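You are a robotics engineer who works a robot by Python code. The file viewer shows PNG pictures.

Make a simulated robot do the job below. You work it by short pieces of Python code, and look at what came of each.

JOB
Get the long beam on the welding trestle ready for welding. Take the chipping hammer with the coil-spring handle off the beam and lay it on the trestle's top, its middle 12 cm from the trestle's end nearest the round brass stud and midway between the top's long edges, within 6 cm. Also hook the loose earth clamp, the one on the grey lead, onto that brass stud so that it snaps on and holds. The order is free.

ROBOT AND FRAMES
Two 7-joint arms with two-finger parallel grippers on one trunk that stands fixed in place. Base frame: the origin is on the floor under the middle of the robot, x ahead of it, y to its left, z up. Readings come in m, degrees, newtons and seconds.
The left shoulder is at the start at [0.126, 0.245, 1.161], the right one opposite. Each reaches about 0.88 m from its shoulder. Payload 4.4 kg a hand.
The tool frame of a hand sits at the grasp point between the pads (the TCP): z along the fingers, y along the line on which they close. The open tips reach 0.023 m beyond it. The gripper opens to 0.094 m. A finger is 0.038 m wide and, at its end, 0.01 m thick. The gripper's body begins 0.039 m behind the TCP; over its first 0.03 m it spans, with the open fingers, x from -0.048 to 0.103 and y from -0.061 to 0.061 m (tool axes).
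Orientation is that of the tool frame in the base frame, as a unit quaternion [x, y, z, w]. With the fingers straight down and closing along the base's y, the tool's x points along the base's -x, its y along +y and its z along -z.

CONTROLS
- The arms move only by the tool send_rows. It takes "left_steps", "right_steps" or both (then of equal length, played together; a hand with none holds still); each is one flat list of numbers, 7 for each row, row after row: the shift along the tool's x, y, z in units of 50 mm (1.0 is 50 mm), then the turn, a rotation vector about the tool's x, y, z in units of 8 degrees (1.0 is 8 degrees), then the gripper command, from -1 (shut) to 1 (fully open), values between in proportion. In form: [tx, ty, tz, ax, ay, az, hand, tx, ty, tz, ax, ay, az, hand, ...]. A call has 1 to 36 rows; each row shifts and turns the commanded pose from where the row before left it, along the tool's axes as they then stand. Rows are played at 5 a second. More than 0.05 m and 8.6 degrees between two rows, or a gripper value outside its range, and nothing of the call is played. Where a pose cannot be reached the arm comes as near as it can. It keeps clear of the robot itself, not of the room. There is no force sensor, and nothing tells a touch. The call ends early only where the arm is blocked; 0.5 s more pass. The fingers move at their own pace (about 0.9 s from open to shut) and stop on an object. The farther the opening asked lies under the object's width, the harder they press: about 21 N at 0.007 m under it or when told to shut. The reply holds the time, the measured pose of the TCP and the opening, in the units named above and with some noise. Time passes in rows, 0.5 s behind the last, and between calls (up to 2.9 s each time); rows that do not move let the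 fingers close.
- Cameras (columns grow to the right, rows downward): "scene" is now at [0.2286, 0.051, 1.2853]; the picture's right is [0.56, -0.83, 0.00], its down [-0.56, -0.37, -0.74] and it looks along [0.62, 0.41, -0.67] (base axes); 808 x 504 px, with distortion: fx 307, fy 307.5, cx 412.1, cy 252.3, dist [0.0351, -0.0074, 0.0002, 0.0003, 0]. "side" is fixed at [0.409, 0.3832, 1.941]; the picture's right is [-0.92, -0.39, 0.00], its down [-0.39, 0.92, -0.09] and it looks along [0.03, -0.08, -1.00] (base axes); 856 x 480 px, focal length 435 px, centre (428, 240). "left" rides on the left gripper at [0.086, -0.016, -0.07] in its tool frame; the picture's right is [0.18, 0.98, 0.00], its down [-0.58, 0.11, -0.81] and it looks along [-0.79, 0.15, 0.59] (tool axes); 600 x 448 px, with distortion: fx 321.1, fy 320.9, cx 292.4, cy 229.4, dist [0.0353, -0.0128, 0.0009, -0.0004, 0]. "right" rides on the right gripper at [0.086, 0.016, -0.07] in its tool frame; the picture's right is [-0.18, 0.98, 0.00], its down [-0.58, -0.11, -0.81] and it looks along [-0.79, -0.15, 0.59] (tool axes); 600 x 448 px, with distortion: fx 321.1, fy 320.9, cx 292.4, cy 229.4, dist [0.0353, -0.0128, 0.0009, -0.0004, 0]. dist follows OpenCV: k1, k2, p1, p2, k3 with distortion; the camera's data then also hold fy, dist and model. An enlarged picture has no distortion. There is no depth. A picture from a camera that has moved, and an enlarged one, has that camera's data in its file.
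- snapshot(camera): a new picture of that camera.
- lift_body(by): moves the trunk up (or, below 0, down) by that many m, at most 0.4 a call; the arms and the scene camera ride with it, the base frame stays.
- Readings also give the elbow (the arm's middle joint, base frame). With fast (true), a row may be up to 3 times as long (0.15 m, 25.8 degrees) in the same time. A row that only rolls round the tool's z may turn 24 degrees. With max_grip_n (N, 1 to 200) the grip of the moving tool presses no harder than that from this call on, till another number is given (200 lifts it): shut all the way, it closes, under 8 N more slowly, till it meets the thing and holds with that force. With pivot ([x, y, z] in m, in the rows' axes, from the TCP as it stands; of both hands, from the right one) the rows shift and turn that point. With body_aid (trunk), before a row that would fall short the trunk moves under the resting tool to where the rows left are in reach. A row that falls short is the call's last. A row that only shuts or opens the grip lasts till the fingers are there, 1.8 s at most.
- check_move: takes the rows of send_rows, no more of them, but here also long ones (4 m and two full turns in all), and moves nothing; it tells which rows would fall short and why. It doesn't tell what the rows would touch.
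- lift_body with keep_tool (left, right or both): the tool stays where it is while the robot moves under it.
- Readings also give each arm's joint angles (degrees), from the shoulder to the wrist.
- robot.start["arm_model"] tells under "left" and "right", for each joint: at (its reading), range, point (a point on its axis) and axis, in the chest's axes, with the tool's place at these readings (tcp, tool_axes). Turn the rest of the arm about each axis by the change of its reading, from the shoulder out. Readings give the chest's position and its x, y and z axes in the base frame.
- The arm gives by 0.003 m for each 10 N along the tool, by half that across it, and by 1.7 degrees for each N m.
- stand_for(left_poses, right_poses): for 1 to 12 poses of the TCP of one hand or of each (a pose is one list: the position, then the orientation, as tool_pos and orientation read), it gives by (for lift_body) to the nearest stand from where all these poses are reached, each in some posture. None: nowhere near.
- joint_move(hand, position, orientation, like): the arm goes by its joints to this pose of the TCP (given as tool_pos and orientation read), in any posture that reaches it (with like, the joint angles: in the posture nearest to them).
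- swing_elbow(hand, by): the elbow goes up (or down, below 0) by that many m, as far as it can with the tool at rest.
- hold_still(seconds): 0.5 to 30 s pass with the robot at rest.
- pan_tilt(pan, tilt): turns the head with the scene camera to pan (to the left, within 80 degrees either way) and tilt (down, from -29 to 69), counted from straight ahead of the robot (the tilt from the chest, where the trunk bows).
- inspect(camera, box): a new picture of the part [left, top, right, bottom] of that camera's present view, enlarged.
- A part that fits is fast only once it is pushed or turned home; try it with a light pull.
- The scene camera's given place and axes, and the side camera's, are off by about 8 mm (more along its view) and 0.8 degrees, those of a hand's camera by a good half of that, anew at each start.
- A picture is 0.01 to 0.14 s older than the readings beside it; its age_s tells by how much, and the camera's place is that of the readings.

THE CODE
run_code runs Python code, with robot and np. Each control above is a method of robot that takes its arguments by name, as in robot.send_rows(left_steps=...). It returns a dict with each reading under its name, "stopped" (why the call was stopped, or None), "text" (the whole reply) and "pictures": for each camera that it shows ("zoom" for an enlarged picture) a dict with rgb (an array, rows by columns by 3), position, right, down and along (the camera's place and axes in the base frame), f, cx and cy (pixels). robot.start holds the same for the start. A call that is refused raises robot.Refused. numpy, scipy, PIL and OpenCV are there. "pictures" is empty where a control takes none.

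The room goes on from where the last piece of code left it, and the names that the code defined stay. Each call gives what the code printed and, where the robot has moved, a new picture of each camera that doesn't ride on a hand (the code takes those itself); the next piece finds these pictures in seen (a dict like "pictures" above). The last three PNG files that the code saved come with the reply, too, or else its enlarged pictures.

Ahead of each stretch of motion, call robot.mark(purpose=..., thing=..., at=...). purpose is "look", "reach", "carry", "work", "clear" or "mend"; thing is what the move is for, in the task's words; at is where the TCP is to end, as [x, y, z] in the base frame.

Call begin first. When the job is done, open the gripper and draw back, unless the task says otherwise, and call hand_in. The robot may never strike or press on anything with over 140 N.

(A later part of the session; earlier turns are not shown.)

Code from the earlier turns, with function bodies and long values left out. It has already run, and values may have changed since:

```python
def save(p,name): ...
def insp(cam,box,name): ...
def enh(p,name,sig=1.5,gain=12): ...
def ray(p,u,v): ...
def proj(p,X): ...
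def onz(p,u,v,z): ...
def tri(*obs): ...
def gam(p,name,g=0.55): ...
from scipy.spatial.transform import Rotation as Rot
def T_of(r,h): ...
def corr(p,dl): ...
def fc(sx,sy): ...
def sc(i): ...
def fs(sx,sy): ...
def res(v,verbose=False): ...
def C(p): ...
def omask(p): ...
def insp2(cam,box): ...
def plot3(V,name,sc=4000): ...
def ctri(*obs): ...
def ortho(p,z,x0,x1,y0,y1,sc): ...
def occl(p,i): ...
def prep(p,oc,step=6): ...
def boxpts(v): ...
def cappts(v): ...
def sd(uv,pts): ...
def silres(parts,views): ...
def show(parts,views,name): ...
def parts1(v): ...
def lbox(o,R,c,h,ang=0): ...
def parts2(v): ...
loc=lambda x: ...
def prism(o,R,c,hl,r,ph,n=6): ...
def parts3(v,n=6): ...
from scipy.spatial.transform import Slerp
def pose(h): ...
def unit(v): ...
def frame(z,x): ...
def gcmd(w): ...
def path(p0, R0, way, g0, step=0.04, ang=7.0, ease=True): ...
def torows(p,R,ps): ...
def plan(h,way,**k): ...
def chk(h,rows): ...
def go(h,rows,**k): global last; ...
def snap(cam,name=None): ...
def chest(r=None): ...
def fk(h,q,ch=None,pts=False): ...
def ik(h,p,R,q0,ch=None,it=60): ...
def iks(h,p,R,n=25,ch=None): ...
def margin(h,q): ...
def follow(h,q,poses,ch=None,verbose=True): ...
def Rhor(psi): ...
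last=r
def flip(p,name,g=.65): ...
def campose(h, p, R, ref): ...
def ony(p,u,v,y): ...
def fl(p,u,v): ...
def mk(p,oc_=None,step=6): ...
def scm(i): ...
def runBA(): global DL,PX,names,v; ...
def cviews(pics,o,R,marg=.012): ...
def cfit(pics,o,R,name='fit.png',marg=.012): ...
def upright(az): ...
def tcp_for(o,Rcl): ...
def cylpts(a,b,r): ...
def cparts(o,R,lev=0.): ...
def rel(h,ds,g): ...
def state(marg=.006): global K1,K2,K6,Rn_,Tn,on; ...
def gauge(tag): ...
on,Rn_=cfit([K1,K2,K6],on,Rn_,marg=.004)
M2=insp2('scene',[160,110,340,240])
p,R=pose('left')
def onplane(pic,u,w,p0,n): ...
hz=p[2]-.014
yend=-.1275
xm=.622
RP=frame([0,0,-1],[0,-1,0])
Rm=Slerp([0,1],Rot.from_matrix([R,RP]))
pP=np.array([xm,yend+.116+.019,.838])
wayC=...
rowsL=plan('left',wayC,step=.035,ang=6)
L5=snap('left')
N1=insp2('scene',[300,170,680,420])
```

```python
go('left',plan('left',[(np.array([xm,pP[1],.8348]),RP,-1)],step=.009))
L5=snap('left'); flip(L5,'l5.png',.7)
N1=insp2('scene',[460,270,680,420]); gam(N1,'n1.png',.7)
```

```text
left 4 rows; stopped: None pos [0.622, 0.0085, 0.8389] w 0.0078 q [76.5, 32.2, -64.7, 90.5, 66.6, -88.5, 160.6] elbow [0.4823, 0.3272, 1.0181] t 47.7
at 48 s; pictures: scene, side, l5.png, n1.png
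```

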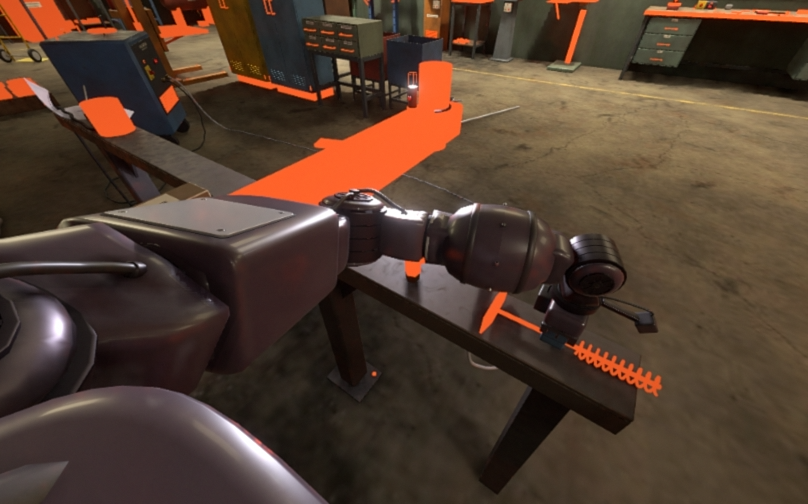

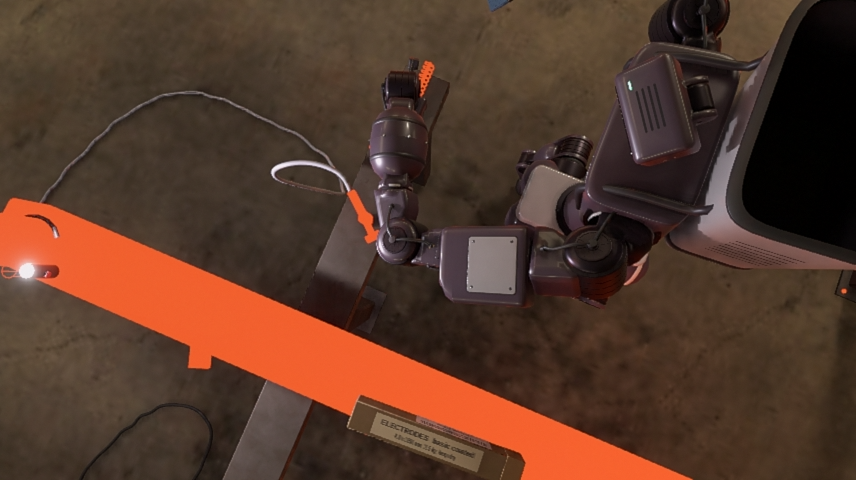

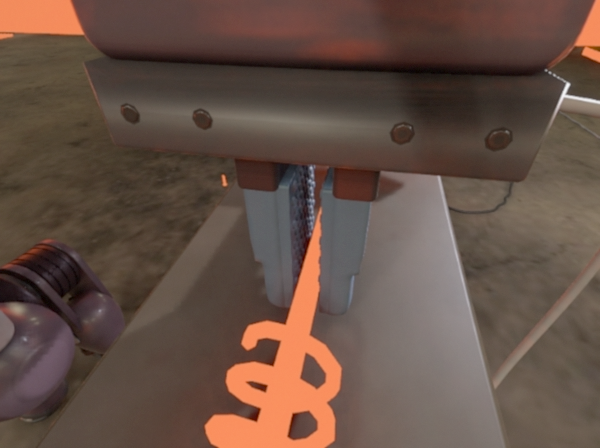

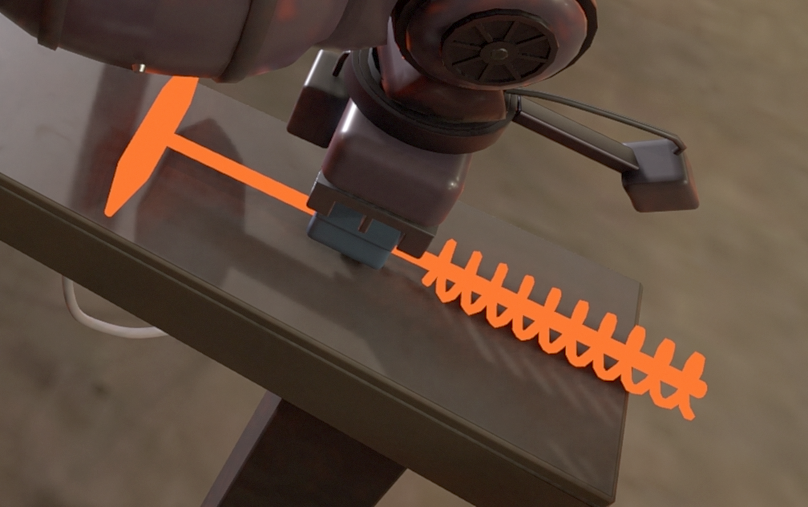

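```python
p,R=pose('left')
pend=np.array([.52,.14,1.08]); Rend=Rm(.6).as_matrix()
rows=rel('left',[[0,0,.0035]],-1)+[0,0,0,0,0,0,gcmd(.05)]+path(p,R,[(p+[0,0,.06],R,gcmd(.075)),(p+[-.03,.03,.16],Rm(.85).as_matrix(),1),(pend,Rend,1)],gcmd(.05),step=.035,ang=6)
chk('left',rows)
robot.mark(purpose='clear',thing='chipping hammer',at=[float(x) for x in pend])
go('left',rows)
N1=insp2('scene',[350,210,680,440]); gam(N1,'n1.png',.7)
N2=insp2('side',[320,45,480,260]); gam(N2,'n2.png',.7)
```

```text
every row is in reach
left 13 rows; stopped: None pos [0.5175, 0.1346, 1.0836] w 0.0942 q [90.0, 61.7, -53.4, 125.4, 96.6, -101.4, 141.0] elbow [0.4486, 0.4691, 1.1809] t 51.3
at 51 s; pictures: scene, side, n1.png, n2.png
```

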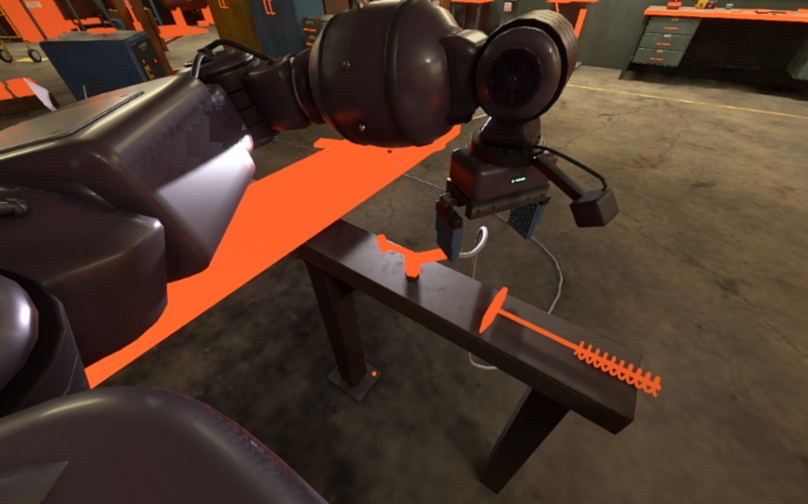

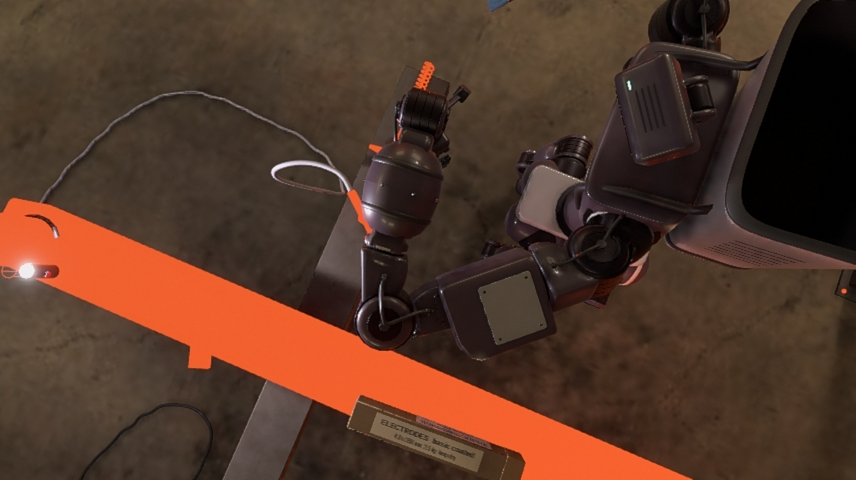

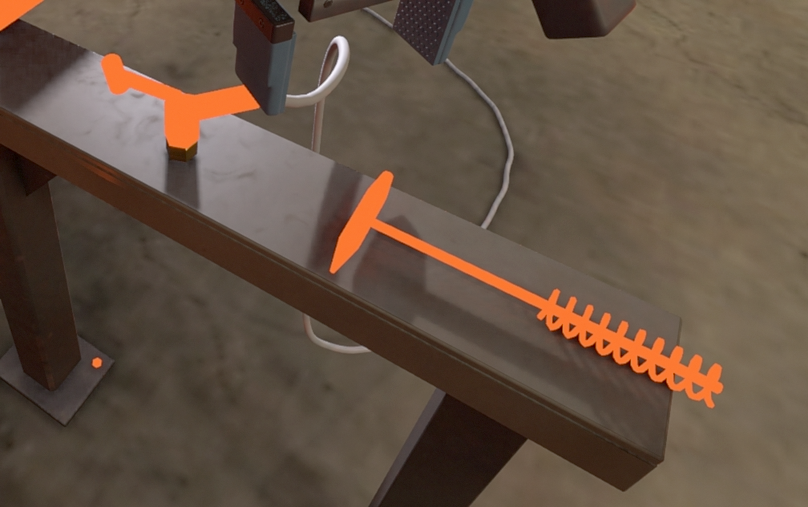

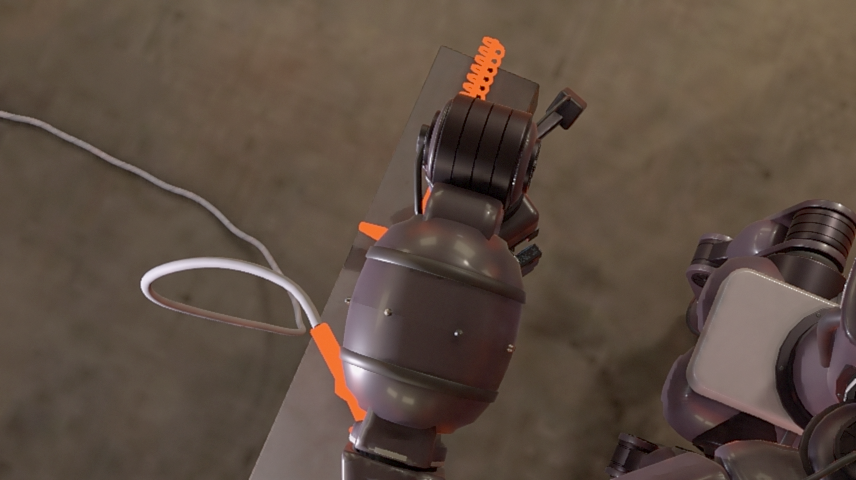

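```python
b=onz(C(N1),722,388,.823); b2=onz(C(N2),496,39,.823); h=onz(C(N1),360,218,.823)
mid=((b+b2)/2+h+[0,.0095,0])/2
c1=onz(C(N1),680,318,.807);c2=onz(C(N1),664,460,.807)
print('butt',b,b2,'head',h,'middle',mid,'corners',c1,c2)
print('from end %.3f, off centre %.3f'%(mid[1]-yend,mid[0]-xm))
K1=insp2('scene',[360,215,500,310]);K2=insp2('side',[320,170,410,260])
o3,R3_=cfit([K1,K2],on,Rn_,marg=.004); print('clamp shift',o3-on)
Q=insp2('side',[150,320,540,480]); 
print('box',proj(C(Q),PX['boxtn']),'square',proj(C(Q),PX['tab1'])); save(Q,'q.png')
```

```text
butt [ 0.6226 -0.1506  0.823 ] [ 0.6238 -0.1523  0.823 ] head [0.6212 0.1217 0.823 ] middle [ 0.6222 -0.0101  0.823 ] corners [ 0.6825 -0.1261  0.807 ] [ 0.5566 -0.1274  0.807 ]
from end 0.117, off centre 0.000
cost 268 n 374 o [0.6127 0.302  0.8289] lever -0.3 
axes [[-0.002, -0.007, 1.0], [-0.774, 0.633, 0.003], [-0.633, -0.774, -0.007]]
clamp shift [ 0.0009  0.0013 -0.0012]
box [[454.7016 305.5756]] square [[ 84.7671 233.1727]]
at 51 s; pictures: fit.png, q.png
```

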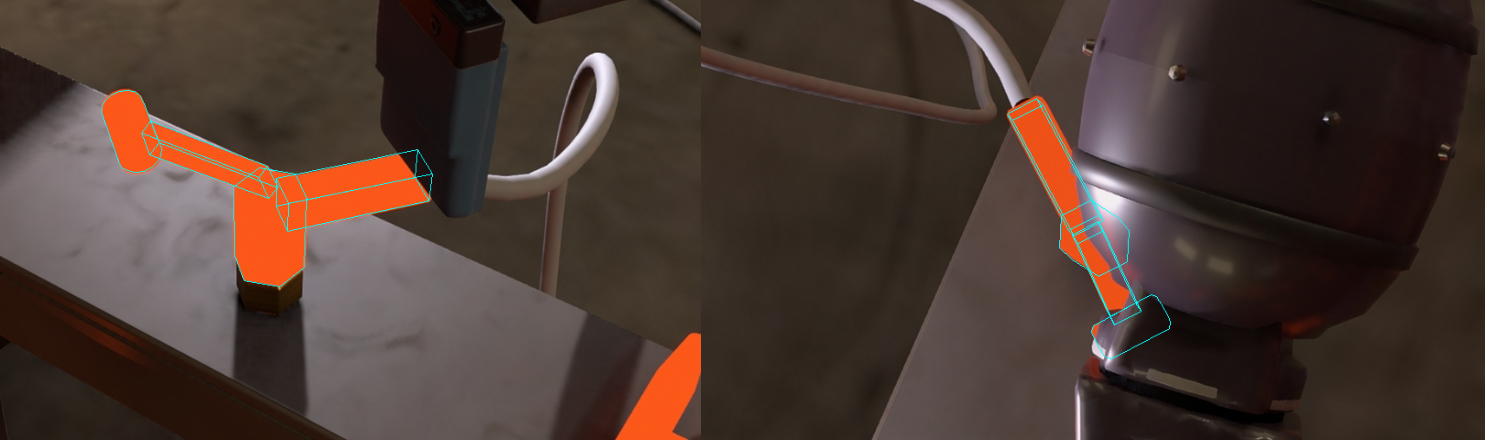

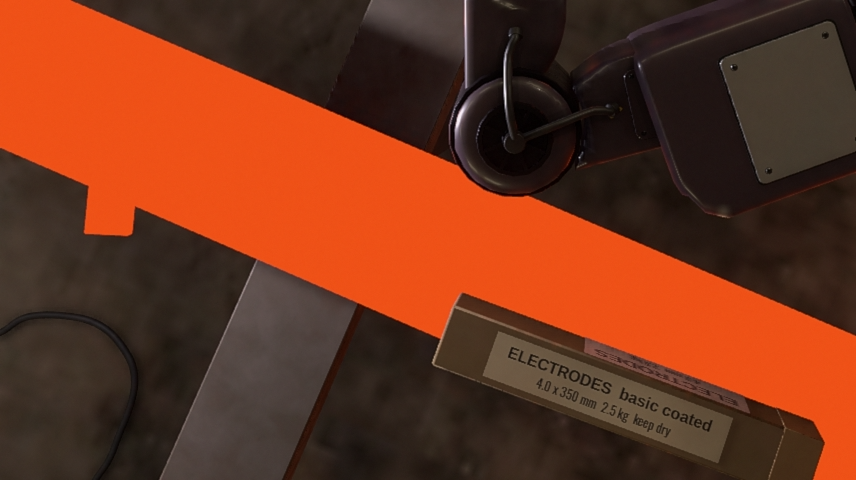

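Request:
hand_in()

```text
Handed in.
```

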